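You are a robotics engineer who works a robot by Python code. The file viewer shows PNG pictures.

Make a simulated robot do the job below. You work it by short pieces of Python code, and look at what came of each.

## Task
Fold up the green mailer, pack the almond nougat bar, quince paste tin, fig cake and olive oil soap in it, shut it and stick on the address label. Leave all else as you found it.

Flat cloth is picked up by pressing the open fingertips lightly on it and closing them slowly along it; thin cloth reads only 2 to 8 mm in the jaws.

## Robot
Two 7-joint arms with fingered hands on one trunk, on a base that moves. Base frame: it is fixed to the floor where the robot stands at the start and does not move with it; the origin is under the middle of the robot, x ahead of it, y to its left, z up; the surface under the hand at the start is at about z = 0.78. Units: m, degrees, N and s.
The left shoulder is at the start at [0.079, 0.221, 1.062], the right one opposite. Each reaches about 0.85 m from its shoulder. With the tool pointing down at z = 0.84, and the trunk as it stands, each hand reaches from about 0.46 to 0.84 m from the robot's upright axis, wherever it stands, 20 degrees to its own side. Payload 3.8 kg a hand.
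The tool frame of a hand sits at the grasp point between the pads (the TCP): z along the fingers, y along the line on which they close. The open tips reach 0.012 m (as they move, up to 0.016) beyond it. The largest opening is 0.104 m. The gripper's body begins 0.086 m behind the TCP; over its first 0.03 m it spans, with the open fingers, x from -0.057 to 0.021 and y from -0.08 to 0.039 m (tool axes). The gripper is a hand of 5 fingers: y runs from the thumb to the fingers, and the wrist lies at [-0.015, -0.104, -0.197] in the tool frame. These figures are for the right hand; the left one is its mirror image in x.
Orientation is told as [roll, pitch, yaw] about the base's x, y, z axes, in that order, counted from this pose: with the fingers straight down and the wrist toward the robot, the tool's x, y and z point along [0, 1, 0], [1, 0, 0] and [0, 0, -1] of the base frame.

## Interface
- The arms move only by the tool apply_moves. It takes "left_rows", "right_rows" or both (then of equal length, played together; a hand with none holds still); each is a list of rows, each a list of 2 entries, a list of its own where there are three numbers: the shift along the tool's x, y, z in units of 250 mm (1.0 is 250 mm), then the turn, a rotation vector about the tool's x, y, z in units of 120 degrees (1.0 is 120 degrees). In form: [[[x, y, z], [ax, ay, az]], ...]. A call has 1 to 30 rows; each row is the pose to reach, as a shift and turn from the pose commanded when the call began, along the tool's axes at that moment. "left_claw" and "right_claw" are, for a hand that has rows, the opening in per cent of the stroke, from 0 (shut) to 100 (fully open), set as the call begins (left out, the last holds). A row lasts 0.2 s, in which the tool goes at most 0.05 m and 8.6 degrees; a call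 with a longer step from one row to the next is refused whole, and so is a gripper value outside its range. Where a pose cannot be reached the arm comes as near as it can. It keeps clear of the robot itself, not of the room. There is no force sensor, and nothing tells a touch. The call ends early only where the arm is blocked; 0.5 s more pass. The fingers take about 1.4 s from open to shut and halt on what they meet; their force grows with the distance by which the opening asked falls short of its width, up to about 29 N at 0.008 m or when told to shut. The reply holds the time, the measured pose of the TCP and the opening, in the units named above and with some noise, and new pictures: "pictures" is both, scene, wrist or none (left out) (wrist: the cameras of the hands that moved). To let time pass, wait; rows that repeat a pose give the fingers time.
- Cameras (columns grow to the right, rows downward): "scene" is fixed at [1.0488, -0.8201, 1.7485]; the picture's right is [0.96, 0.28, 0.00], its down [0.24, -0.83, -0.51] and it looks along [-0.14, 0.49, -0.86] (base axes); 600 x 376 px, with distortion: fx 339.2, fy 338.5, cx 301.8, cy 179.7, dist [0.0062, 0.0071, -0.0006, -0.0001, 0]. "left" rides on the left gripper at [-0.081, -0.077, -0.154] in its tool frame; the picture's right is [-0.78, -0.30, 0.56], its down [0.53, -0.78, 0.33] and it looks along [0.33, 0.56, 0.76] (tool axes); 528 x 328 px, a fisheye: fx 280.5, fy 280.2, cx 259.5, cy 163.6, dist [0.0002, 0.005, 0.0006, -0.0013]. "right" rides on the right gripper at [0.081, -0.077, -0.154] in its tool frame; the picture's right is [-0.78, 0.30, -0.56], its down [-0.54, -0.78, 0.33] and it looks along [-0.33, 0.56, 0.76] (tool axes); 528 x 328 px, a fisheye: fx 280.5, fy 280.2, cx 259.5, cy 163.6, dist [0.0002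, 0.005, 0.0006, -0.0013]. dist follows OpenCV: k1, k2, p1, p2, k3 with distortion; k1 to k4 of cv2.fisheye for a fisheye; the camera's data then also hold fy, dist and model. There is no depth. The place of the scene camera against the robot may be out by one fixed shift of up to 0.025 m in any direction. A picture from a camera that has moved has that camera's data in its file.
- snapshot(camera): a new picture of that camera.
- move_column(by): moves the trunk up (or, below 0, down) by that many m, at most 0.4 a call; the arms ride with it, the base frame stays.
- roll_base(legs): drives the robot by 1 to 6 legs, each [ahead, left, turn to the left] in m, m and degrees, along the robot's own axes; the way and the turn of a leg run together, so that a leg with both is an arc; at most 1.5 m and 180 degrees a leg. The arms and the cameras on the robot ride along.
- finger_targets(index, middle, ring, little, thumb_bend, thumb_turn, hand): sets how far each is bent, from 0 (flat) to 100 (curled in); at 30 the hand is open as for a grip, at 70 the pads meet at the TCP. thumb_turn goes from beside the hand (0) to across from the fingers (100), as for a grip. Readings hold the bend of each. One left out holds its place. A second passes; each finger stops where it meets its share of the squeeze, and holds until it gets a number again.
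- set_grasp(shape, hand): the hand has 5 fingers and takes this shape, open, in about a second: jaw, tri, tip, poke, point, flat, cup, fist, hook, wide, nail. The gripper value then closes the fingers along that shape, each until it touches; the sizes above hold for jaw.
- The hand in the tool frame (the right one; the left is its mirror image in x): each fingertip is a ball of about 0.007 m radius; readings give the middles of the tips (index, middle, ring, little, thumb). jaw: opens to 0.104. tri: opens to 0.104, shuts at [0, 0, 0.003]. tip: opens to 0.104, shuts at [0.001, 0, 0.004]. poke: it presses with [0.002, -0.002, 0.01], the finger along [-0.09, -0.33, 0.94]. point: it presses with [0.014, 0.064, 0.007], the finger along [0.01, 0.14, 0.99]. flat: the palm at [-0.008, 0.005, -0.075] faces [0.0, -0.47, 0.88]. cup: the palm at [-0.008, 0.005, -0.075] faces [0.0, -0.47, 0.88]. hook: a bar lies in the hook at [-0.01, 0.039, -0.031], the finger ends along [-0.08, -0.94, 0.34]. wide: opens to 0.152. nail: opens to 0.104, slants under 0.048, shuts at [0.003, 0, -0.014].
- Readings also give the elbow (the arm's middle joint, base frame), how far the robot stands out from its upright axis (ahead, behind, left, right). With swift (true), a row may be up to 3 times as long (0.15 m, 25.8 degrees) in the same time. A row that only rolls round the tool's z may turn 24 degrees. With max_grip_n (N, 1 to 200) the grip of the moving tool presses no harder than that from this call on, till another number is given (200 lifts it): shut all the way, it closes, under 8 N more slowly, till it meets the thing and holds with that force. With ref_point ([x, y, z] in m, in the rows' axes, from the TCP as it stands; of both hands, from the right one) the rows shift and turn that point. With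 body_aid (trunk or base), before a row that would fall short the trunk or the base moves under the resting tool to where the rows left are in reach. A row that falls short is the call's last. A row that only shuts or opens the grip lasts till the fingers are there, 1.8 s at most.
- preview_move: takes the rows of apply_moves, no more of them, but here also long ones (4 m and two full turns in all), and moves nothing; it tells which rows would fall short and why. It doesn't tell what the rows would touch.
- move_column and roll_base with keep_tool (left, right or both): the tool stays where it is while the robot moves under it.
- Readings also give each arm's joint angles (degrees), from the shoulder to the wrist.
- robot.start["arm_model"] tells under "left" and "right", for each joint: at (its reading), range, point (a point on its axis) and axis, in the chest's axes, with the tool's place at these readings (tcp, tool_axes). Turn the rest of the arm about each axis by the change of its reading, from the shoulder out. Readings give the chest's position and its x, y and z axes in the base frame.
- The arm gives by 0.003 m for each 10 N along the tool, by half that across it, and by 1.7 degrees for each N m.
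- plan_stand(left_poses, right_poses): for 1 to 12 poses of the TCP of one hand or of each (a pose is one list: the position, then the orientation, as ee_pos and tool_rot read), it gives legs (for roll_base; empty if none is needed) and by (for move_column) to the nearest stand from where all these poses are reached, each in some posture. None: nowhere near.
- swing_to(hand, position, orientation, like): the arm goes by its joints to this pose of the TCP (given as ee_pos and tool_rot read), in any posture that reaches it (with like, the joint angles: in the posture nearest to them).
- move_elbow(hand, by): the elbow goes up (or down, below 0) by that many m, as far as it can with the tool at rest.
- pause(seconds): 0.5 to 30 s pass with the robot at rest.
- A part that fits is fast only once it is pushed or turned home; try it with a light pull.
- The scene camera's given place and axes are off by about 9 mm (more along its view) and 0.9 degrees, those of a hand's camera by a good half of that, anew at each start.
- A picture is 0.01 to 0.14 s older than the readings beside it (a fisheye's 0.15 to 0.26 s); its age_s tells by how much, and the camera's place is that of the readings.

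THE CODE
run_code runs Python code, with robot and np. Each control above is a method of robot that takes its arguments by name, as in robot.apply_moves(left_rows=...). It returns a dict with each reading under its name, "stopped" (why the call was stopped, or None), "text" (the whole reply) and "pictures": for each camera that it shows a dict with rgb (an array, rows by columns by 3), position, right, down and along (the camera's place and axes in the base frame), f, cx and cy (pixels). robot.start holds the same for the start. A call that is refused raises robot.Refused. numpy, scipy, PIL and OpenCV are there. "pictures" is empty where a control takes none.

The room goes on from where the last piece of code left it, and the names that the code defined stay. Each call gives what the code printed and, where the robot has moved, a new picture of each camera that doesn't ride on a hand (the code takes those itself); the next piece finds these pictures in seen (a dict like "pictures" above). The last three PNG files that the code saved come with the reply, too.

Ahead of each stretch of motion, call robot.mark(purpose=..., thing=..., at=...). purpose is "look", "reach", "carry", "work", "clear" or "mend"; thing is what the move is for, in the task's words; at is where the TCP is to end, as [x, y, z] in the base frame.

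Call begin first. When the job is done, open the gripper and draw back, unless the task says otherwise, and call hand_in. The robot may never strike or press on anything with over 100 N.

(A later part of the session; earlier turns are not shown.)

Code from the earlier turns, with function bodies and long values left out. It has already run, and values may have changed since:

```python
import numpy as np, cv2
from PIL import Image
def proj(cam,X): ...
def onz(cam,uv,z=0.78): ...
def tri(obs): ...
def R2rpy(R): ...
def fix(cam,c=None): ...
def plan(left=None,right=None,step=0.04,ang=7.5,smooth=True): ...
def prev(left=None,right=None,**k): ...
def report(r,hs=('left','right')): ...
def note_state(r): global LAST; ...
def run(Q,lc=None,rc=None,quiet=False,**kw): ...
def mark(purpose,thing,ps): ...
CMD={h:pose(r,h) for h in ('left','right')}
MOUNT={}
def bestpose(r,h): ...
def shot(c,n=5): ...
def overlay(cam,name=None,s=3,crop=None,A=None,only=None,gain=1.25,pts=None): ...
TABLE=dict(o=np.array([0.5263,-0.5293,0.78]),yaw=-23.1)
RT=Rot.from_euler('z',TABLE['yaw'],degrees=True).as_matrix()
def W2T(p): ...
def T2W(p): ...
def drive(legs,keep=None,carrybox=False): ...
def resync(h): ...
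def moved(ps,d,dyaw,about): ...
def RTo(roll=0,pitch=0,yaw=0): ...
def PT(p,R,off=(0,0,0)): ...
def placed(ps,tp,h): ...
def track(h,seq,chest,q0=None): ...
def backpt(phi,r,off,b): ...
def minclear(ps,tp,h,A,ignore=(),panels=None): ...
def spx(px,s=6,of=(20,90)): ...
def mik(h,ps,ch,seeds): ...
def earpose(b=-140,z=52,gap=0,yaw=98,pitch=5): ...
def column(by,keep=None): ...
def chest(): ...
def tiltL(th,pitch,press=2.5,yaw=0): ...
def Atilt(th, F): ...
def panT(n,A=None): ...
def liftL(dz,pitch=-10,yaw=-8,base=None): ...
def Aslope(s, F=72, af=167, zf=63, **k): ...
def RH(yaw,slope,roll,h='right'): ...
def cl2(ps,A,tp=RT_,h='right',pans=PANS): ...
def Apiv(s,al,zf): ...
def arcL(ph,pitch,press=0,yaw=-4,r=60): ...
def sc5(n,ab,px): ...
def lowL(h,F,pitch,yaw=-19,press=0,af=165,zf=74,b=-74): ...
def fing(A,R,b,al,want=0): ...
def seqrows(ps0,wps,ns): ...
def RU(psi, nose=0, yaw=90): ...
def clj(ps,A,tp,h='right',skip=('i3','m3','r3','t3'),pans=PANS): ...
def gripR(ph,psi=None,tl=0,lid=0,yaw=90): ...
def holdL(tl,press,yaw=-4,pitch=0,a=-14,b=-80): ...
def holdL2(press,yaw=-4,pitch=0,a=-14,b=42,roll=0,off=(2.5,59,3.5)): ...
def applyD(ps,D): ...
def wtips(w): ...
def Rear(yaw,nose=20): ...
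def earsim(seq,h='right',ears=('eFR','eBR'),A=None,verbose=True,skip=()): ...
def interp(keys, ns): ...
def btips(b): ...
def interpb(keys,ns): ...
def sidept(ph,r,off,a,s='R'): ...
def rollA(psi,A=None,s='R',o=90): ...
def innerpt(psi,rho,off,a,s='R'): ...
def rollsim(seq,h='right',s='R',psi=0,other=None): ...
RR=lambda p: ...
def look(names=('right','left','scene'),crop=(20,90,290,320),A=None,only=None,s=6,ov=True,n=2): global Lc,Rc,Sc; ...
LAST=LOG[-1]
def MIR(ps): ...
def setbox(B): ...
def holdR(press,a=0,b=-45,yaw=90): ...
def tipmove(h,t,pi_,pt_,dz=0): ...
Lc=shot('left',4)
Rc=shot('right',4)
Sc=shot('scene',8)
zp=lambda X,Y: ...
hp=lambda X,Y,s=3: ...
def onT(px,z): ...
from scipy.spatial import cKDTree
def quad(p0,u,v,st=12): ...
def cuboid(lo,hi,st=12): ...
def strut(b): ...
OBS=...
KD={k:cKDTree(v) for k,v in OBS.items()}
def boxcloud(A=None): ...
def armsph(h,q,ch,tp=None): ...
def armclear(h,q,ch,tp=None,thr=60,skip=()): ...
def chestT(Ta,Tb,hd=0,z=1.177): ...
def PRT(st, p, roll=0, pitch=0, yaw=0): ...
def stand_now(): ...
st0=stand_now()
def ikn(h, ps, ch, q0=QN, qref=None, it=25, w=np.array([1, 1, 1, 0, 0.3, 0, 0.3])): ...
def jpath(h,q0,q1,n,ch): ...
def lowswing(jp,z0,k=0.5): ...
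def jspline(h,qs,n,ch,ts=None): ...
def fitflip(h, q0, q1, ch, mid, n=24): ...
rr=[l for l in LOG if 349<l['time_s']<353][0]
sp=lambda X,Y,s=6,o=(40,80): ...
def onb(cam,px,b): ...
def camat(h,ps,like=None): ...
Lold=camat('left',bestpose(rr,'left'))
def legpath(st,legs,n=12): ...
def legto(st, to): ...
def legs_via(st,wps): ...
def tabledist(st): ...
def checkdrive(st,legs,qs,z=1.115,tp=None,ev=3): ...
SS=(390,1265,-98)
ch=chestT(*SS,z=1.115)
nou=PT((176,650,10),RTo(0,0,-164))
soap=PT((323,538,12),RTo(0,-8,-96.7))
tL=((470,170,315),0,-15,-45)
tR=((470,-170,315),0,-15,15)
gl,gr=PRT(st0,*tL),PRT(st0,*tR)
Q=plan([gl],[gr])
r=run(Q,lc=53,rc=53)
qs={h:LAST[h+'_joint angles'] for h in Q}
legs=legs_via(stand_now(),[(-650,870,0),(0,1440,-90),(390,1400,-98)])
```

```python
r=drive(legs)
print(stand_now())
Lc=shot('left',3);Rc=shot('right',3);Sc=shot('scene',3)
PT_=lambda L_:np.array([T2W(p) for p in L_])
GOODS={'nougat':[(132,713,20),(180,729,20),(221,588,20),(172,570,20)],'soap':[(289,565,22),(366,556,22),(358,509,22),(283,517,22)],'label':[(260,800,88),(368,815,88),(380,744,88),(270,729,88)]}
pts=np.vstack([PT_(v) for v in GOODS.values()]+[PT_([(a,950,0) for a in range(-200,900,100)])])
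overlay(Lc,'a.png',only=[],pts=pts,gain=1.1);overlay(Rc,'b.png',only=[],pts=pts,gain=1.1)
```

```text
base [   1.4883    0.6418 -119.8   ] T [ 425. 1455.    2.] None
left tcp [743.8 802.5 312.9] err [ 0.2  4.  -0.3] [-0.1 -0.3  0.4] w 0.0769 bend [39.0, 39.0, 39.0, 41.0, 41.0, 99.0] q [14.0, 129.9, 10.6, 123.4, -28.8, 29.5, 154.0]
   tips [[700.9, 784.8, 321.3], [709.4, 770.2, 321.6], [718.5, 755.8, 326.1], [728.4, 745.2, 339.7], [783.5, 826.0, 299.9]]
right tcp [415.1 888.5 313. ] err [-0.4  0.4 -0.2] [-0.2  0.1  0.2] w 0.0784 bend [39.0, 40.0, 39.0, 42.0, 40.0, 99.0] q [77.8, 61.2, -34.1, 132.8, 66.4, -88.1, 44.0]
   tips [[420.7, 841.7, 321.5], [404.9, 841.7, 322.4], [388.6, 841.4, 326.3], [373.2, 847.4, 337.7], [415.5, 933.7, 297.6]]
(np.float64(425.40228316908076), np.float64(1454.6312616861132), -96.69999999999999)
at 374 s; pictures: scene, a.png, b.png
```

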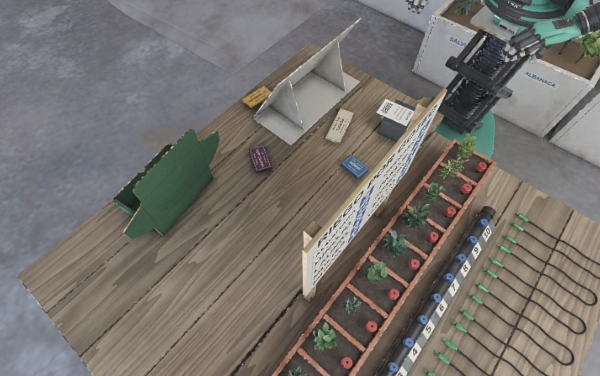

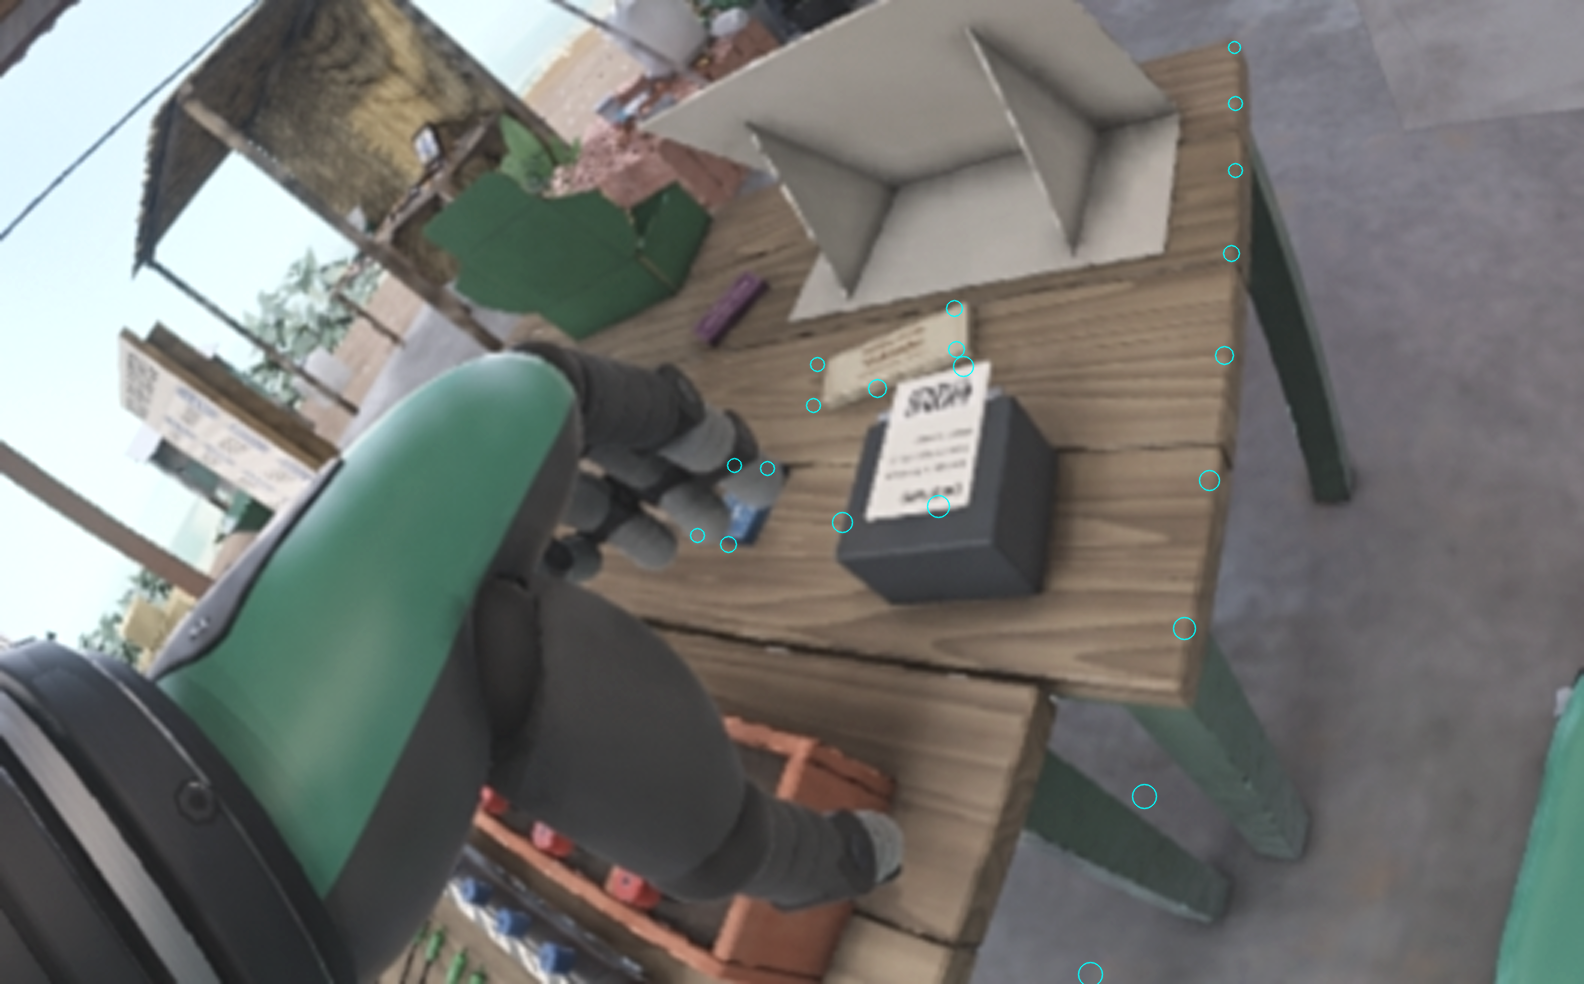

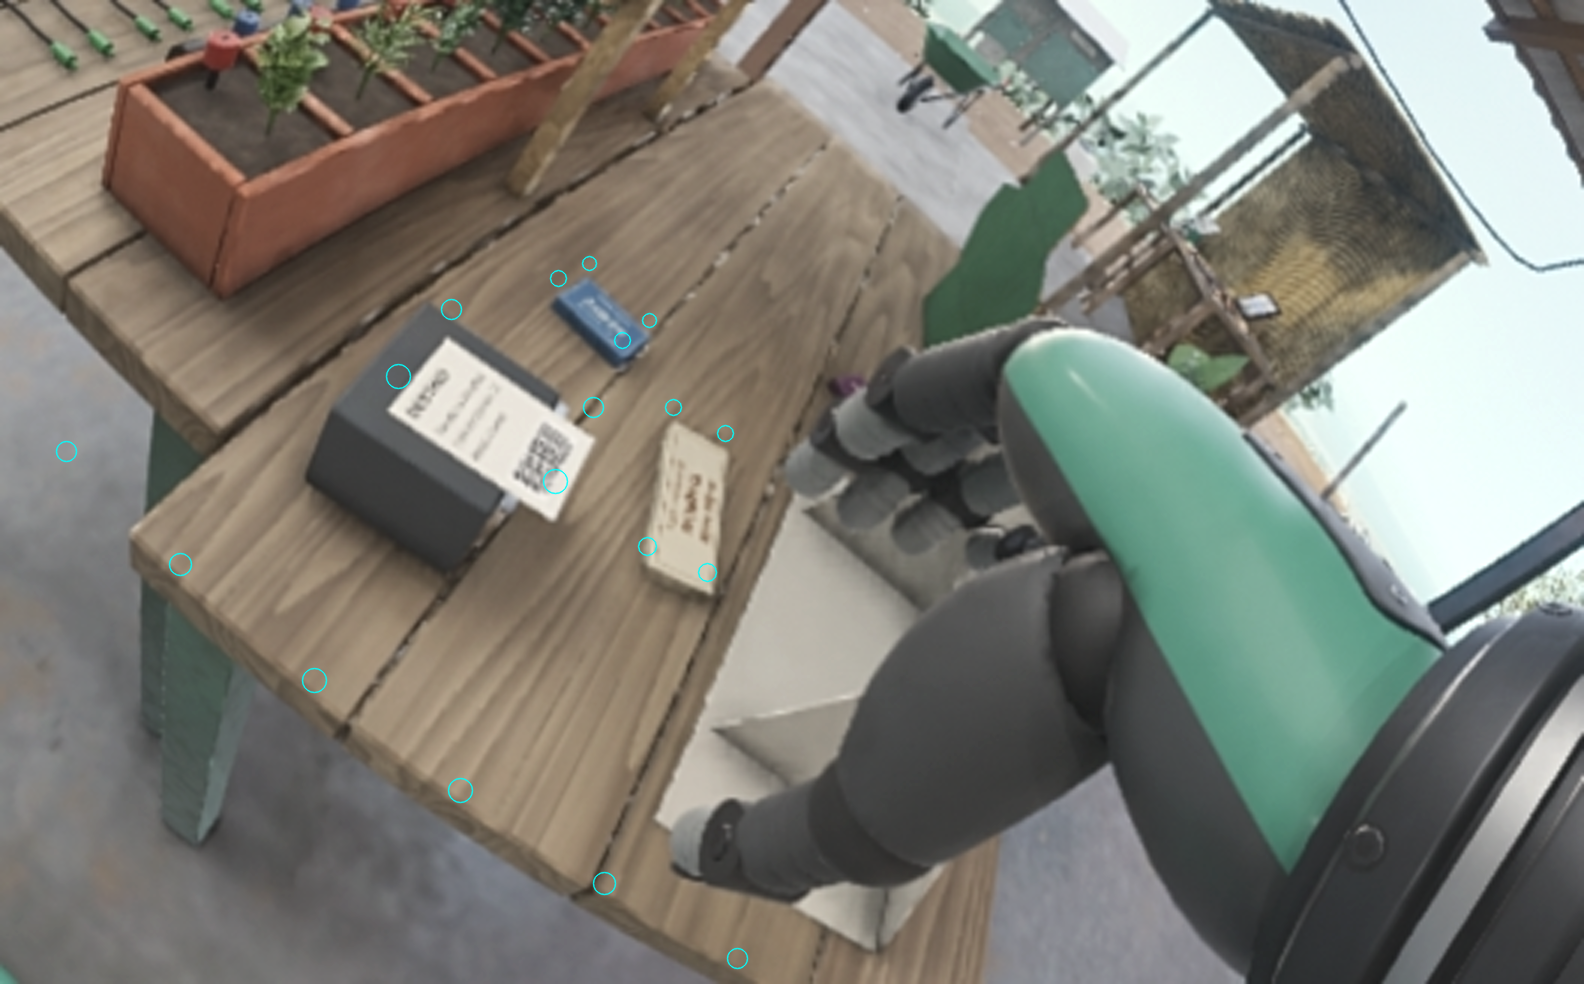

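```python
Lc=shot('left',6);Rc=shot('right',6);Lside,Rside=Lc,Rc
overlay(Lc,'a.png',10,(225,90,360,205),only=[],gain=1.1);overlay(Rc,'b.png',10,(95,85,250,205),only=[],gain=1.1)
```

```text
at 374 s; pictures: a.png, b.png
```

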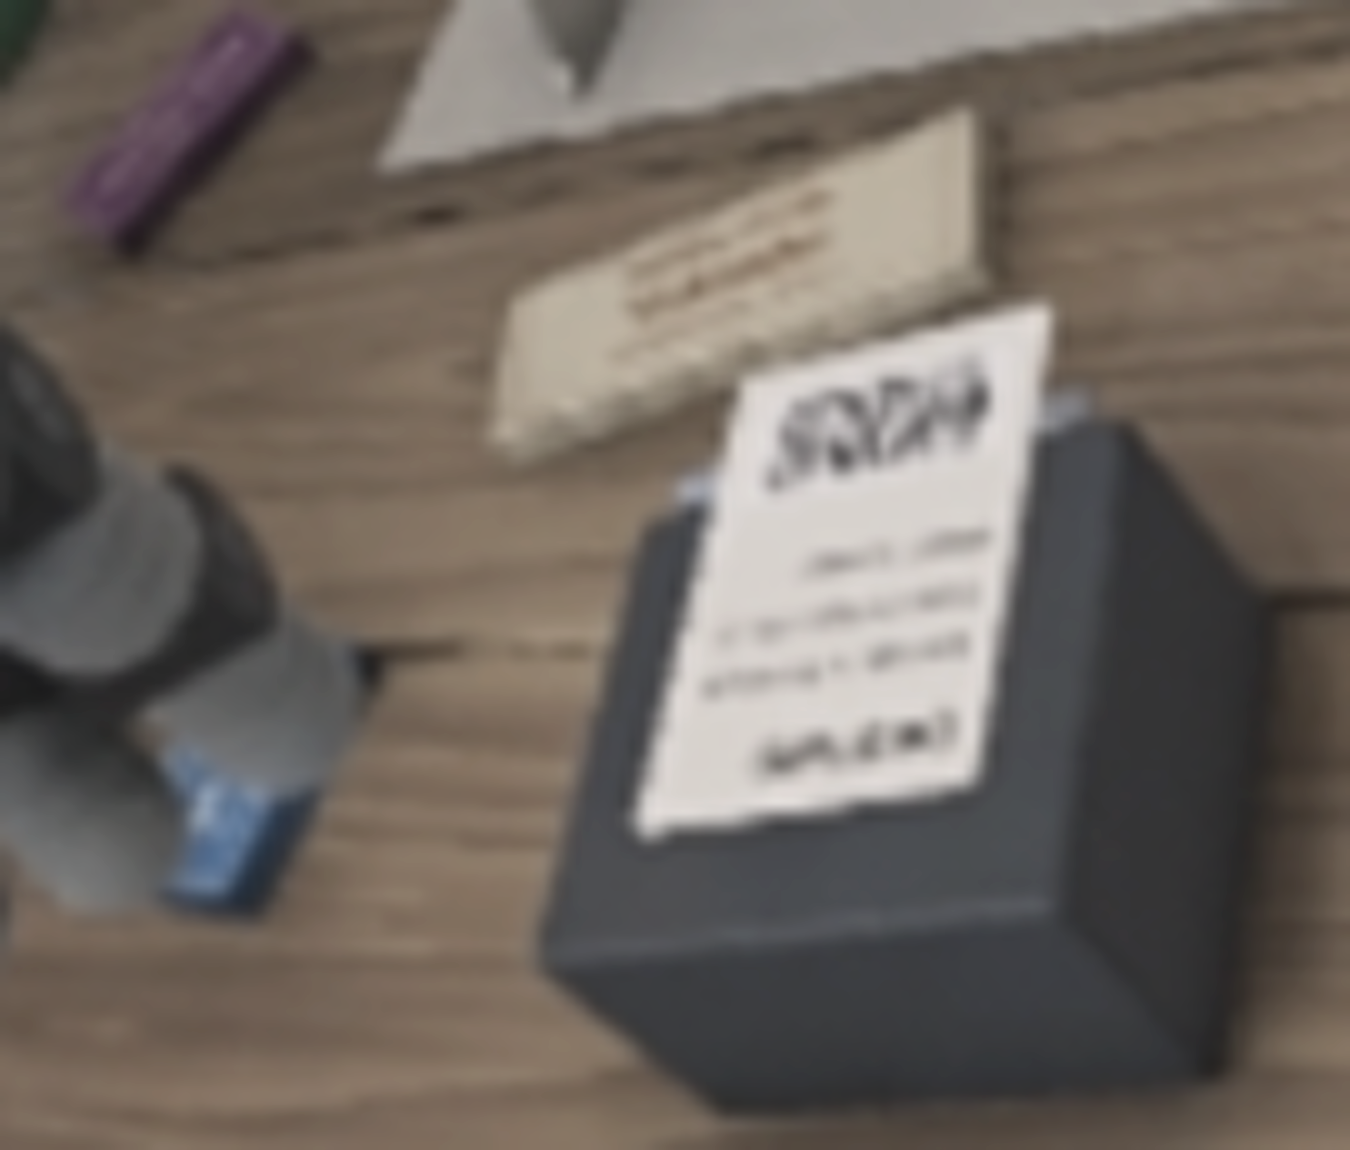

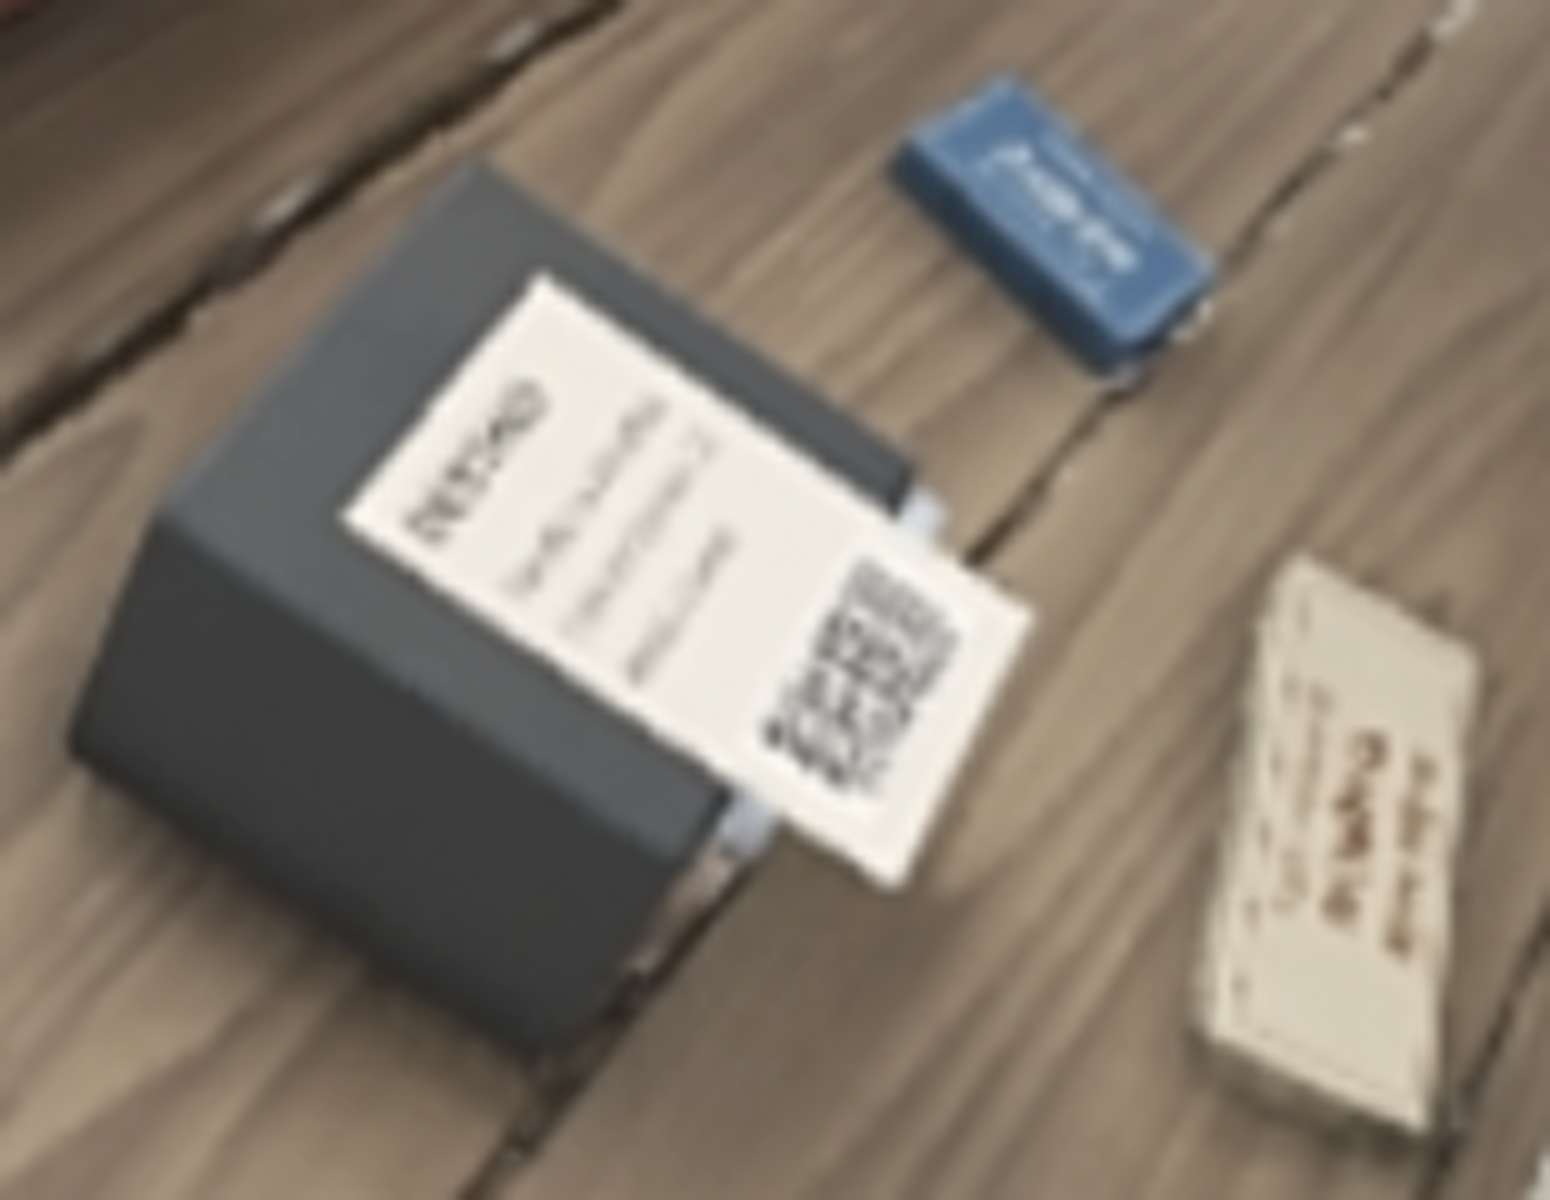

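```python
lp=lambda X,Y:sp(X,Y,10,(225,90));rp=lambda X,Y:sp(X,Y,10,(95,85))
M={}
for n,l_,r_,s_ in [('lab--',(742,378),(1037,612),(1028,785)),('lab-+',(1055,300),(897,890),(1093,693)),('lab++',(978,790),(336,517),None),('lab+-',(636,838),(542,268),(1235,878)),
 ('n--',(510,297),(1478,658),(670,962)),('n-+',(972,108),(1425,1130),(775,762)),('n++',(975,250),(1205,1020),(865,788)),('n+-',(488,440),(1295,550),(768,990)),
 ('s++',(222,893),(908,140),(968,1185)),('disp++top',(1052,908),(165,513),None),('disp+-top',(540,965),(475,160),None),('disp-+top',(1125,425),(675,868),None),('disp++bot',(1225,1070),(72,750),None),('bar-',(680,485),(935,495),None),('bar+',(1085,400),(745,850),None)]:
    X,e=tri([(Lc,lp(*l_)),(Rc,rp(*r_))]);M[n]=W2T(X);s=''
    if s_: X3,e3=tri([(Lc,lp(*l_)),(Rc,rp(*r_)),(Sc,zp(*s_))]);s=(W2T(X3).round(1),np.round(e3,1).tolist())
    print(n,M[n].round(1),np.round(e,1).tolist(),s)
for n,l_,r_ in [('table corner',(1187,688),(131,532)),('notch',(1055,690),(222,440)),('leg foot',(1295,860),(200,845)),('stand base',(1165,252),(655,820)),('planter',(822,985),(222,297))]:
    X,e=tri([(Lc,hp(*l_)),(Rc,hp(*r_))]);print(n,W2T(X).round(1),np.round(e,1).tolist())
for z in (18,24):print('soap',[W2T(onz(Rc,rp(*p),0.7785+z/1000)[0]).round(1) for p in [(908,140),(1008,72),(1218,270),(1125,350)]])
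print('soap bottom',[W2T(onz(Rc,rp(*p),0.7785)[0]).round(1) for p in [(888,172),(1105,378)]])
print('fig',[W2T(onz(Lc,lp(*p),0.7785+z/1000)[0]).round(1) for p,z in [((112,240),20),((128,255),0),((293,32),20),((313,50),0)]])
```

```text
lab-- [256.  733.6  73.7] [[0.3, 0.1], [0.2, -0.3]] (array([260.5, 738.4,  77.5]), [[0.5, 0.6], [-1.7, -1.5], [-1.2, -0.8]])
lab-+ [245.7 811.3  73.8] [[0.4, 0.2], [0.3, -0.4]] (array([250.1, 814.2,  76.2]), [[0.6, 1.0], [-1.8, -1.7], [-1.2, -1.0]])
lab++ [361.5 828.1  74.8] [[0.3, 0.1], [0.3, -0.3]] 
lab+- [371.6 750.6  75.1] [[-0.0, -0.0], [-0.0, 0.0]] (array([373.9, 753.2,  77.3]), [[-0.0, 0.4], [-1.3, -0.8], [-1.0, -0.5]])
n-- [158.6 571.1   9.5] [[0.5, 0.3], [0.5, -0.5]] (array([163.5, 576.1,  12.4]), [[0.7, 0.8], [-0.9, -1.3], [-1.0, -1.0]])
n-+ [118.  716.7  10.6] [[0.3, 0.1], [0.3, -0.3]] (array([123.1, 720.1,  13.2]), [[0.5, 0.7], [-1.3, -1.1], [-0.9, -1.0]])
n++ [174.6 737.4  16.9] [[0.2, 0.1], [0.2, -0.2]] (array([174.8, 735.5,  14.3]), [[0.1, 0.9], [-0.1, -0.3], [-0.4, -0.6]])
n+- [213.8 590.1  13.1] [[0.5, 0.2], [0.4, -0.4]] (array([216.2, 592.4,  14.4]), [[0.5, 0.6], [-0.4, -0.8], [-0.6, -0.6]])
s++ [355.7 562.9  14.1] [[0.7, 0.3], [0.5, -0.6]] (array([358.6, 562.1,  12.8]), [[0.4, 1.5], [-0.4, -1.1], [-1.3, -1.1]])
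disp++top [383.2 848.4  70.9] [[0.3, 0.1], [0.3, -0.3]] 
disp+-top [398.8 735.3  71.6] [[0.2, 0.1], [0.1, -0.2]] 
disp-+top [278.1 835.4  70.9] [[0.7, 0.3], [0.6, -0.7]] 
disp++bot [382.1 852.    2.9] [[0.4, 0.1], [0.3, -0.3]] 
bar- [285.8 729.2  76.1] [[0.2, 0.1], [0.2, -0.2]] 
bar+ [270.7 823.8  71.3] [[0.4, 0.2], [0.3, -0.4]] 
table corner [434.8 957.2  -2.3] [[-0.8, -0.3], [-0.6, 0.6]]
notch [442.2 869.2  -8.6] [[-1.6, -0.6], [-1.2, 1.2]]
leg foot [  377.1   881.5 -1105.8] [[0.3, 0.1], [0.2, -0.2]]
stand base [ 85.3 892.8  -1.9] [[0.3, 0.1], [0.2, -0.3]]
planter [ 725.4  529.3 -348.1] [[-2.6, -1.4], [-2.0, 1.8]]
soap [array([354.6, 571.4,  18. ]), array([351. , 520.7,  18. ]), array([273.7, 528.6,  18. ]), array([278.2, 580.6,  18. ])]
soap [array([353.4, 579.4,  24. ]), array([349.8, 529.3,  24. ]), array([273.6, 537.1,  24. ]), array([278. , 588.4,  24. ])]
soap bottom [array([355.5, 563.4,   0. ]), array([277.8, 571.4,   0. ])]
fig [array([106.5, 368.5,  20. ]), array([ 94.1, 348.9,   0. ]), array([ 21.9, 414.5,  20. ]), array([  9.3, 399.7,   0. ])]
at 374 s; pictures: none, as the robot has not moved
```

```python
OBS['disp']=np.vstack([cuboid((283,722,0),(395,850,73)),quad((256,733,76),(116,17,0),(-11,78,0))]);KD['disp']=cKDTree(OBS['disp'])
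nou=PT((167.5,655,8.5),RTo(0,0,-164.6),(3,0,3.5));soap=PT((315,543,8.5),RTo(0,0,-96),(-3,0,3.5))
for st in [(390,1250,-97),(410,1250,-99),(430,1245,-101),(380,1245,-95)]:
    ch=chestT(*st,z=1.115);print(st,tabledist(st))
    for h,g in [('left',nou),('right',soap)]:
        for dz in (0,0.12):
            t=ikn(h,(g[0]+[0,0,dz],g[1]),ch);print('   ',h,dz,t,armclear(h,t[2],ch,thr=70))
SS=(400,1250,-98);ch=chestT(*SS,z=1.115)
pre=PT((330,760,260),RTo(0,-8,-160));qp=ikn('left',pre,ch,qref=[60,50,-40,100,60,-70,0]);print(qp)
for ps,q in jspline('left',[LAST['left_joint angles'],qp[2]],10,ch):print(W2T(ps[0]).round(0),q.round(0),armclear('left',q,ch,thr=90))
print(W2T(PRT(SS,*tR)[0]))
```

```text
(390, 1250, -97) (49, 321)
    left 0 (0, 0, [70, -13, -40, 41, 48, -64, -35]) ({'stand': (np.str_('r3'), 59), 'disp': (np.str_('t0'), 61), 'plants': (np.str_('fore'), 66)}, [487, 920, 204])
    left 0.12 (0, 0, [79, -12, -38, 48, 50, -77, -28]) ({'plants': (np.str_('fore'), 70)}, [491, 902, 245])
    right 0 (0, 0, [70, -7, -42, 44, 12, -65, 36]) ({}, [186, 951, 200])
    right 0.12 (0, 0, [79, -5, -40, 51, 16, -79, 33]) ({}, [173, 934, 242])
(410, 1250, -99) (48, 322)
    left 0 (0, 0, [71, -14, -39, 38, 47, -63, -35]) ({'stand': (np.str_('r3'), 60), 'disp': (np.str_('t0'), 60), 'plants': (np.str_('fore'), 62)}, [491, 917, 210])
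    left 0.12 (0, 0, [79, -13, -38, 46, 49, -75, -27]) ({'plants': (np.str_('fore'), 68)}, [494, 900, 246])
    right 0 (0, 0, [71, -7, -42, 42, 13, -63, 33]) ({}, [196, 956, 205])
    right 0.12 (0, 0, [80, -6, -40, 49, 17, -77, 31]) ({}, [187, 940, 247])
(430, 1245, -101) (42, 327)
    left 0 (0, 0, [71, -14, -40, 38, 46, -62, -33]) ({'stand': (np.str_('r3'), 60), 'disp': (np.str_('t0'), 60), 'plants': (np.str_('fore'), 54)}, [499, 909, 210])
    left 0.12 (0, 0, [80, -13, -38, 46, 48, -75, -25]) ({'plants': (np.str_('upper'), 61)}, [501, 891, 251])
    right 0 (0, 0, [71, -7, -42, 42, 14, -63, 31]) ({}, [206, 959, 205])
    right 0.12 (0, 0, [79, -6, -40, 50, 18, -77, 30]) ({}, [197, 944, 242])
(380, 1245, -95) (44, 325)
    left 0 (0, 0, [69, -14, -41, 42, 48, -65, -36]) ({'stand': (np.str_('l3'), 61), 'disp': (np.str_('t0'), 59)}, [484, 923, 201])
    left 0.12 (0, 0, [78, -13, -39, 49, 50, -77, -28]) ({}, [488, 904, 241])
    right 0 (0, 0, [68, -4, -42, 50, 11, -68, 38]) ({}, [172, 943, 190])
    right 0.12 (0, 0, [77, -3, -40, 56, 16, -81, 35]) ({'stand': (np.str_('upper'), 66)}, [164, 924, 232])
(0, 0, [76, 28, -41, 108, 74, -85, 3])
[515. 723. 379.] [ 20. 120.   5. 122. -19.  18. 139.] ({}, [859, 1116, 479])
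[550. 684. 434.] [ 26. 110.   0. 120.  -8.   7. 124.] ({}, [882, 1116, 431])
[597. 649. 460.] [ 33.  99.  -5. 119.   2.  -5. 109.] ({}, [895, 1105, 382])
[635. 616. 453.] [ 39.  89. -10. 117.  12. -16.  94.] ({}, [895, 1086, 334])
[645. 589. 417.] [ 45.  79. -15. 116.  23. -28.  78.] ({}, [884, 1058, 292])
[616. 574. 367.] [ 51.  69. -20. 114.  33. -39.  63.] ({}, [863, 1024, 259])
[551. 582. 320.] [ 57.  59. -26. 113.  43. -51.  48.] ({'sign': (np.str_('i3'), 77), 'plants': (np.str_('t3'), 75)}, [831, 987, 236])
[469. 617. 286.] [ 64.  48. -31. 111.  53. -62.  33.] ({'sign': (np.str_('r3'), 88), 'plants': (np.str_('t3'), 61)}, [792, 951, 225])
[389. 679. 267.] [ 70.  38. -36. 110.  64. -74.  18.] ({'plants': (np.str_('fore'), 74)}, [745, 917, 225])
[329. 759. 261.] [ 76.  28. -41. 108.  74. -85.   3.] ({'plants': (np.str_('upper'), 61)}, [694, 891, 237])
[166.24307086 808.23343485 315.        ]
at 374 s; pictures: none, as the robot has not moved
```

```python
def swing(h,ps,like):
    r=robot.swing_to(hand=h,position=[float(x) for x in ps[0]],orientation=[float(x) for x in R2rpy(ps[1])],like=[float(x) for x in like]);note_state(r);CMD[h]=ps;report(r,[h]);print(r[h+'_elbow']);resync(h);return r
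def restand(ps,s0,s1):
    # the same pose relative to the robot, carried from stand s0 to stand s1
    return moved(ps,T2W((s1[0],s1[1],0))-T2W((s0[0],s0[1],0)),s1[2]-s0[2],T2W((s0[0],s0[1],0)))
SS=(395,1252,-97);pre=PT((350,750,270),RTo(0,-8,-155))
qp=ikn('left',pre,chestT(*SS,z=1.115),qref=[70,45,-45,100,70,-70,0]);print(qp)
mark('reach','almond nougat bar',nou)
swing('left',restand(pre,SS,stand_now()),qp[2])
qs={h:LAST[h+'_joint angles'] for h in ('left','right')}
legs=[legto(stand_now(),SS)];print(legs);checkdrive(stand_now(),legs,qs)
```

```text
(0, 0, [80, 33, -44, 108, 76, -82, 6])
left tcp [585.6 806.5 268.6] err [-1.   0.2  0.4] [ 0.1 -0.2 -0.2] w 0.0773 bend [39.0, 39.0, 39.0, 41.0, 41.0, 99.0] q [89.7, 39.7, -56.3, 107.9, 84.4, -73.3, 6.7]
   tips [[539.8, 798.7, 270.3], [544.6, 782.5, 270.5], [549.5, 766.1, 275.0], [555.1, 753.0, 288.8], [631.6, 820.0, 260.3]]
[1.6757, 0.189, 1.0788]
[[0.2048, -0.0058, -0.3]]
[ 418. 1404.  -97.] (203, 167) [{}, {}]
[ 410. 1353.  -97.] (152, 218) [{}, {}]
[ 403. 1303.  -97.] (101, 268) [{}, {}]
[ 395. 1252.  -97.] (51, 319) [{}, {}]
at 378 s; pictures: scene
```

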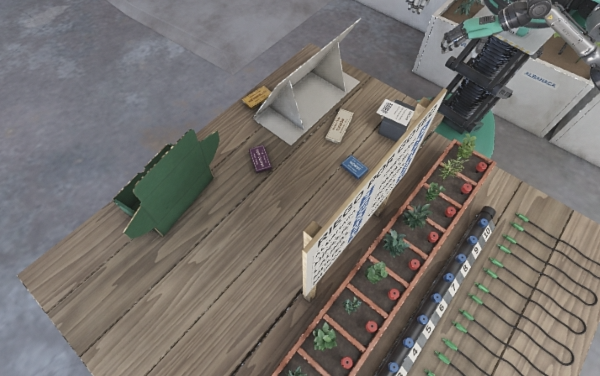

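```python
Sc=shot('scene',4);s0=stand_now()
P_=[PRT(s0,(x,y,z-778.5))[0] for x,y,z in [(138,-119,450),(138,119,450),(216,-119,767),(216,119,767),(240,-119,990),(240,119,990)]]
overlay(Sc,'a.png',8,(410,0,560,170),only=[],pts=np.array(P_),gain=1.4)
```

```text
at 378 s; pictures: a.png
```

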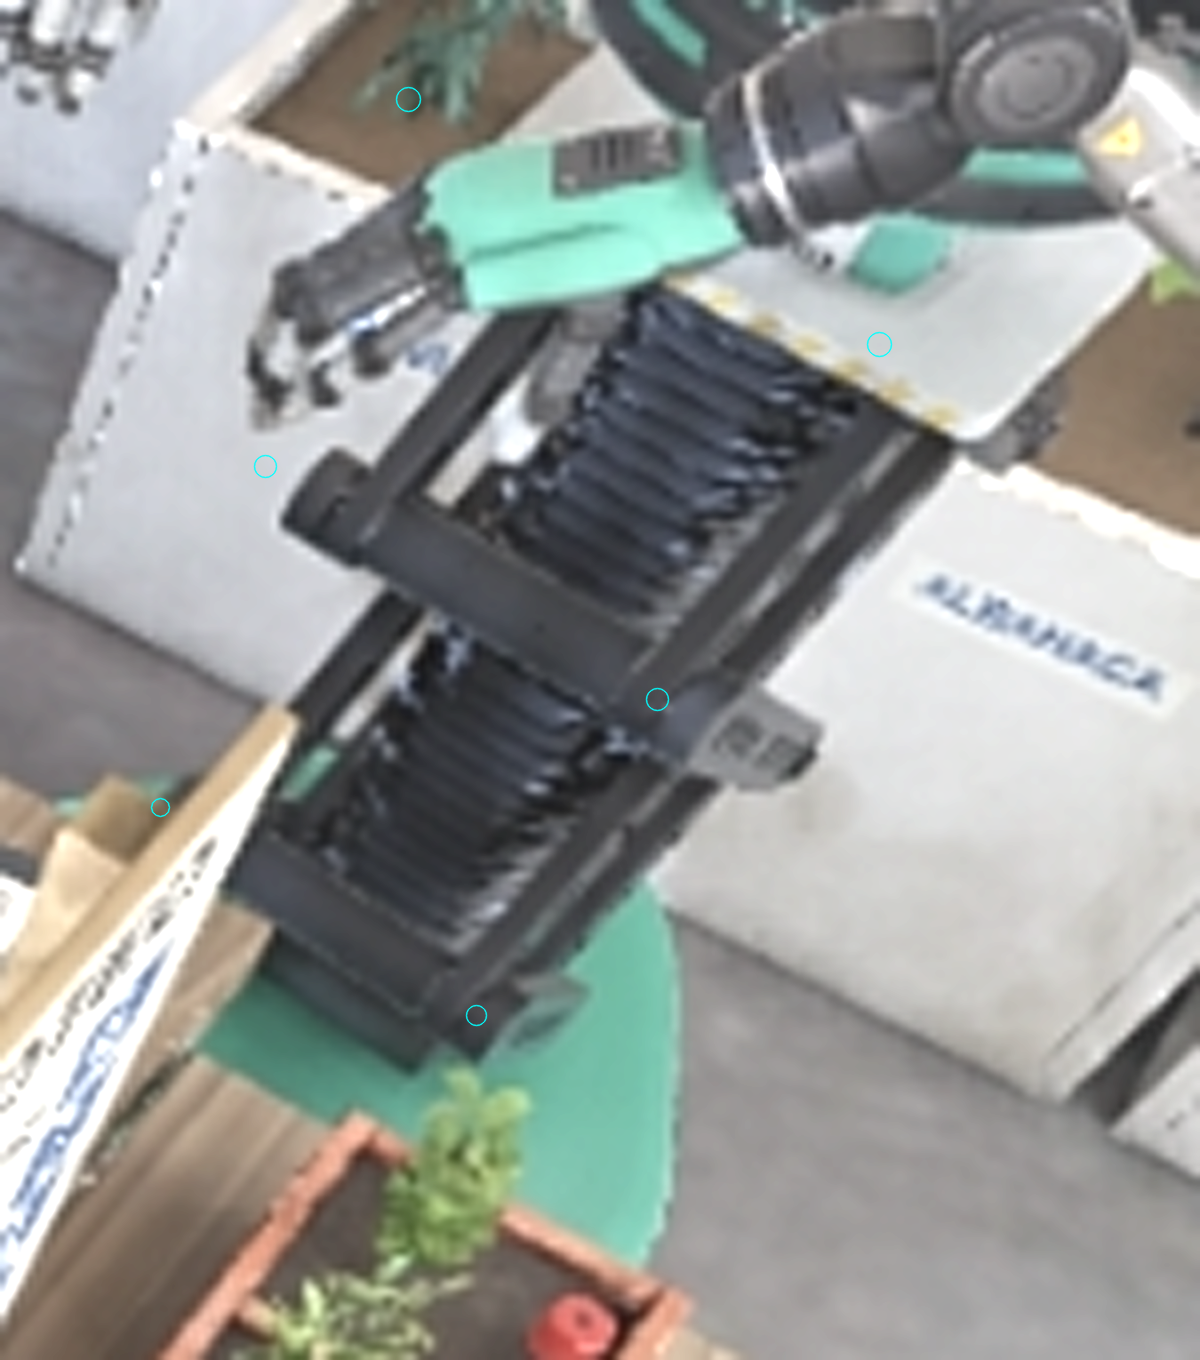

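```python
r=drive(legs);print(stand_now())
resync('left');resync('right');ch=chest()
preN=(nou[0]+[0,0,0.085],nou[1])
Q=plan(left=[(nou[0]+T2W((50,25,170))-T2W((0,0,0)),RTo(0,-3,-162)),preN])
t=track('left',Q['left'],ch)
XR,rR,NR,_=armsph('right',LAST['right_joint angles'],ch,wtips(45))
def armgap(qL,qR,ch,tl=None,tr=None):
    X,r,N,_=armsph('left',qL,ch,tl);X2,r2,N2,_=armsph('right',qR,ch,tr);D=np.linalg.norm(X[:,None]-X2[None],axis=2)-r[:,None]-r2[None];i,j=np.unravel_index(D.argmin(),D.shape);return str(N[i]),str(N2[j]),round(D.min())
for x in t:print(x,armclear('left',x[2],ch,wtips(45)),armgap(x[2],LAST['right_joint angles'],ch))
prev(left=[preN,nou])
```

```text
base [   1.3843    0.4752 -120.4   ] T [ 395. 1261.    2.] None
left tcp [522.8 619.6 269.3] err [ 0.1 -0.7  1. ] [-0.1  0.2  0.1] w 0.0773 bend [39.0, 39.0, 39.0, 41.0, 41.0, 99.0] q [89.7, 39.7, -56.3, 108.0, 84.3, -73.2, 6.9]
   tips [[477.1, 612.5, 271.6], [481.7, 596.3, 271.9], [486.5, 579.9, 276.3], [492.0, 566.7, 290.1], [569.1, 633.0, 261.3]]
right tcp [355.  702.1 314.8] err [ 2.4 -1.6  1.6] [-0.3  0.   0.4] w 0.0784 bend [39.0, 40.0, 39.0, 42.0, 40.0, 99.0] q [78.0, 61.1, -34.0, 132.8, 66.5, -88.2, 44.0]
   tips [[360.4, 655.7, 323.2], [344.6, 655.9, 324.1], [328.3, 655.7, 328.0], [313.0, 661.9, 339.4], [355.9, 747.8, 299.2]]
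(np.float64(395.1042110737735), np.float64(1260.5859401055413), -97.30000000000001)
(0, 0, [91, 32, -59, 100, 82, -72, 4]) ({}, [707, 897, 300]) ('i1', 'i3', 71)
(0, 0, [91, 25, -62, 91, 81, -71, 0]) ({}, [672, 887, 296]) ('i1', 'i3', 62)
(0, 0, [91, 19, -64, 82, 80, -69, -4]) ({}, [641, 882, 294]) ('i1', 'i3', 63)
(0, 0, [91, 13, -66, 73, 80, -68, -9]) ({}, [610, 880, 292]) ('palm', 'i3', 67)
(0, 0, [91, 7, -67, 64, 80, -66, -14]) ({}, [579, 882, 291]) ('cam', 'i3', 54)
(0, 0, [90, 0, -68, 53, 80, -64, -20]) ({}, [544, 888, 286]) ('cam', 'i3', 39)
(0, 0, [89, -7, -69, 40, 81, -61, -27]) ({}, [509, 899, 281]) ('cam', 'i3', 51)
10 rows: every row is in reach
left fingertips at the last pose, as now bent (base frame): [[0.892, 0.021, 0.785], [0.89, 0.005, 0.785], [0.887, -0.012, 0.789], [0.886, -0.026, 0.803], [0.986, 0.003, 0.787]]
at 380 s; pictures: scene
```

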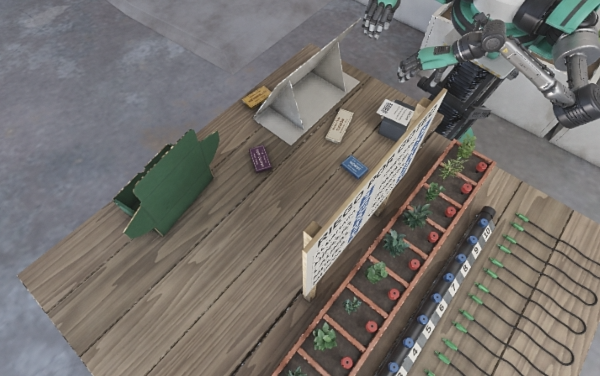

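```python
r=run(Q,lc=55)
def tview(cam,c,half,z,res=0.25,name=None,gain=1.1,yaw=0,polys=(),grid=20):
    # top view about table point c; up = direction yaw from +a
    cam=fix(cam);u=np.array([np.cos(np.radians(yaw)),np.sin(np.radians(yaw))]);v=np.array([-u[1],u[0]])
    xs=np.arange(half[0],-half[0],-res);ys=np.arange(half[1],-half[1],-res);Y,X=np.meshgrid(ys,xs)
    P=np.c_[np.array(c)+X.reshape(-1,1)*u+Y.reshape(-1,1)*v,np.full(X.size,z)]
    q=proj(cam,TABLE['o']+P@RT.T/1000).reshape(X.shape+(2,)).astype(np.float32)
    im=np.ascontiguousarray(np.clip(cv2.remap(cam['rgb'],q[...,0],q[...,1],cv2.INTER_CUBIC)*gain,0,255).astype(np.uint8))
    px=lambda x,y:(int(round((half[1]-y)/res)),int(round((half[0]-x)/res)))
    for gx in np.arange(-200,201,grid):
        for gy in np.arange(-200,201,grid):cv2.drawMarker(im,px(gx,gy),(255,255,0),cv2.MARKER_CROSS,9 if gx==gy==0 else 3,1)
    for hx,hy in polys:cv2.polylines(im,[np.array([px(sx*hx,sy*hy) for sx,sy in [(1,1),(1,-1),(-1,-1),(-1,1)]])],True,(255,0,0),1)
    if name:Image.fromarray(im).save(name)
    return im
Lc=shot('left',3);Rc=shot('right',3)
overlay(Lc,'a.png',only=[],gain=1.1)
Image.fromarray(np.vstack([tview(c,(167.5,655),(50,110),14,yaw=15.4,polys=[(29,75.5)]) for c in (Lc,Rc,Rside)])).save('b.png')
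Image.fromarray(np.vstack([tview(c,(315,543),(50,70),14,yaw=-96,polys=[(26,39)]) for c in (Lc,Rc,Rside)])).save('c.png')
```

```text
MSG ["left joints allow a turn about the tool's z of: [10.0, -50.0]"]
left tcp [329.7 544.8  93.7] err [ 0.9 -2.6 -1.5] [ 0.1 -0.2  0. ] w 0.0803 bend [38.0, 38.0, 38.0, 38.0, 40.0, 99.0] q [90.1, -7.0, -72.9, 38.6, 85.5, -59.7, -28.0]
   tips [[282.4, 546.2, 90.5], [282.4, 529.2, 90.0], [283.1, 512.1, 93.7], [284.9, 496.8, 108.7], [379.1, 550.9, 92.8]]
at 382 s; pictures: scene, a.png, b.png, c.png
```

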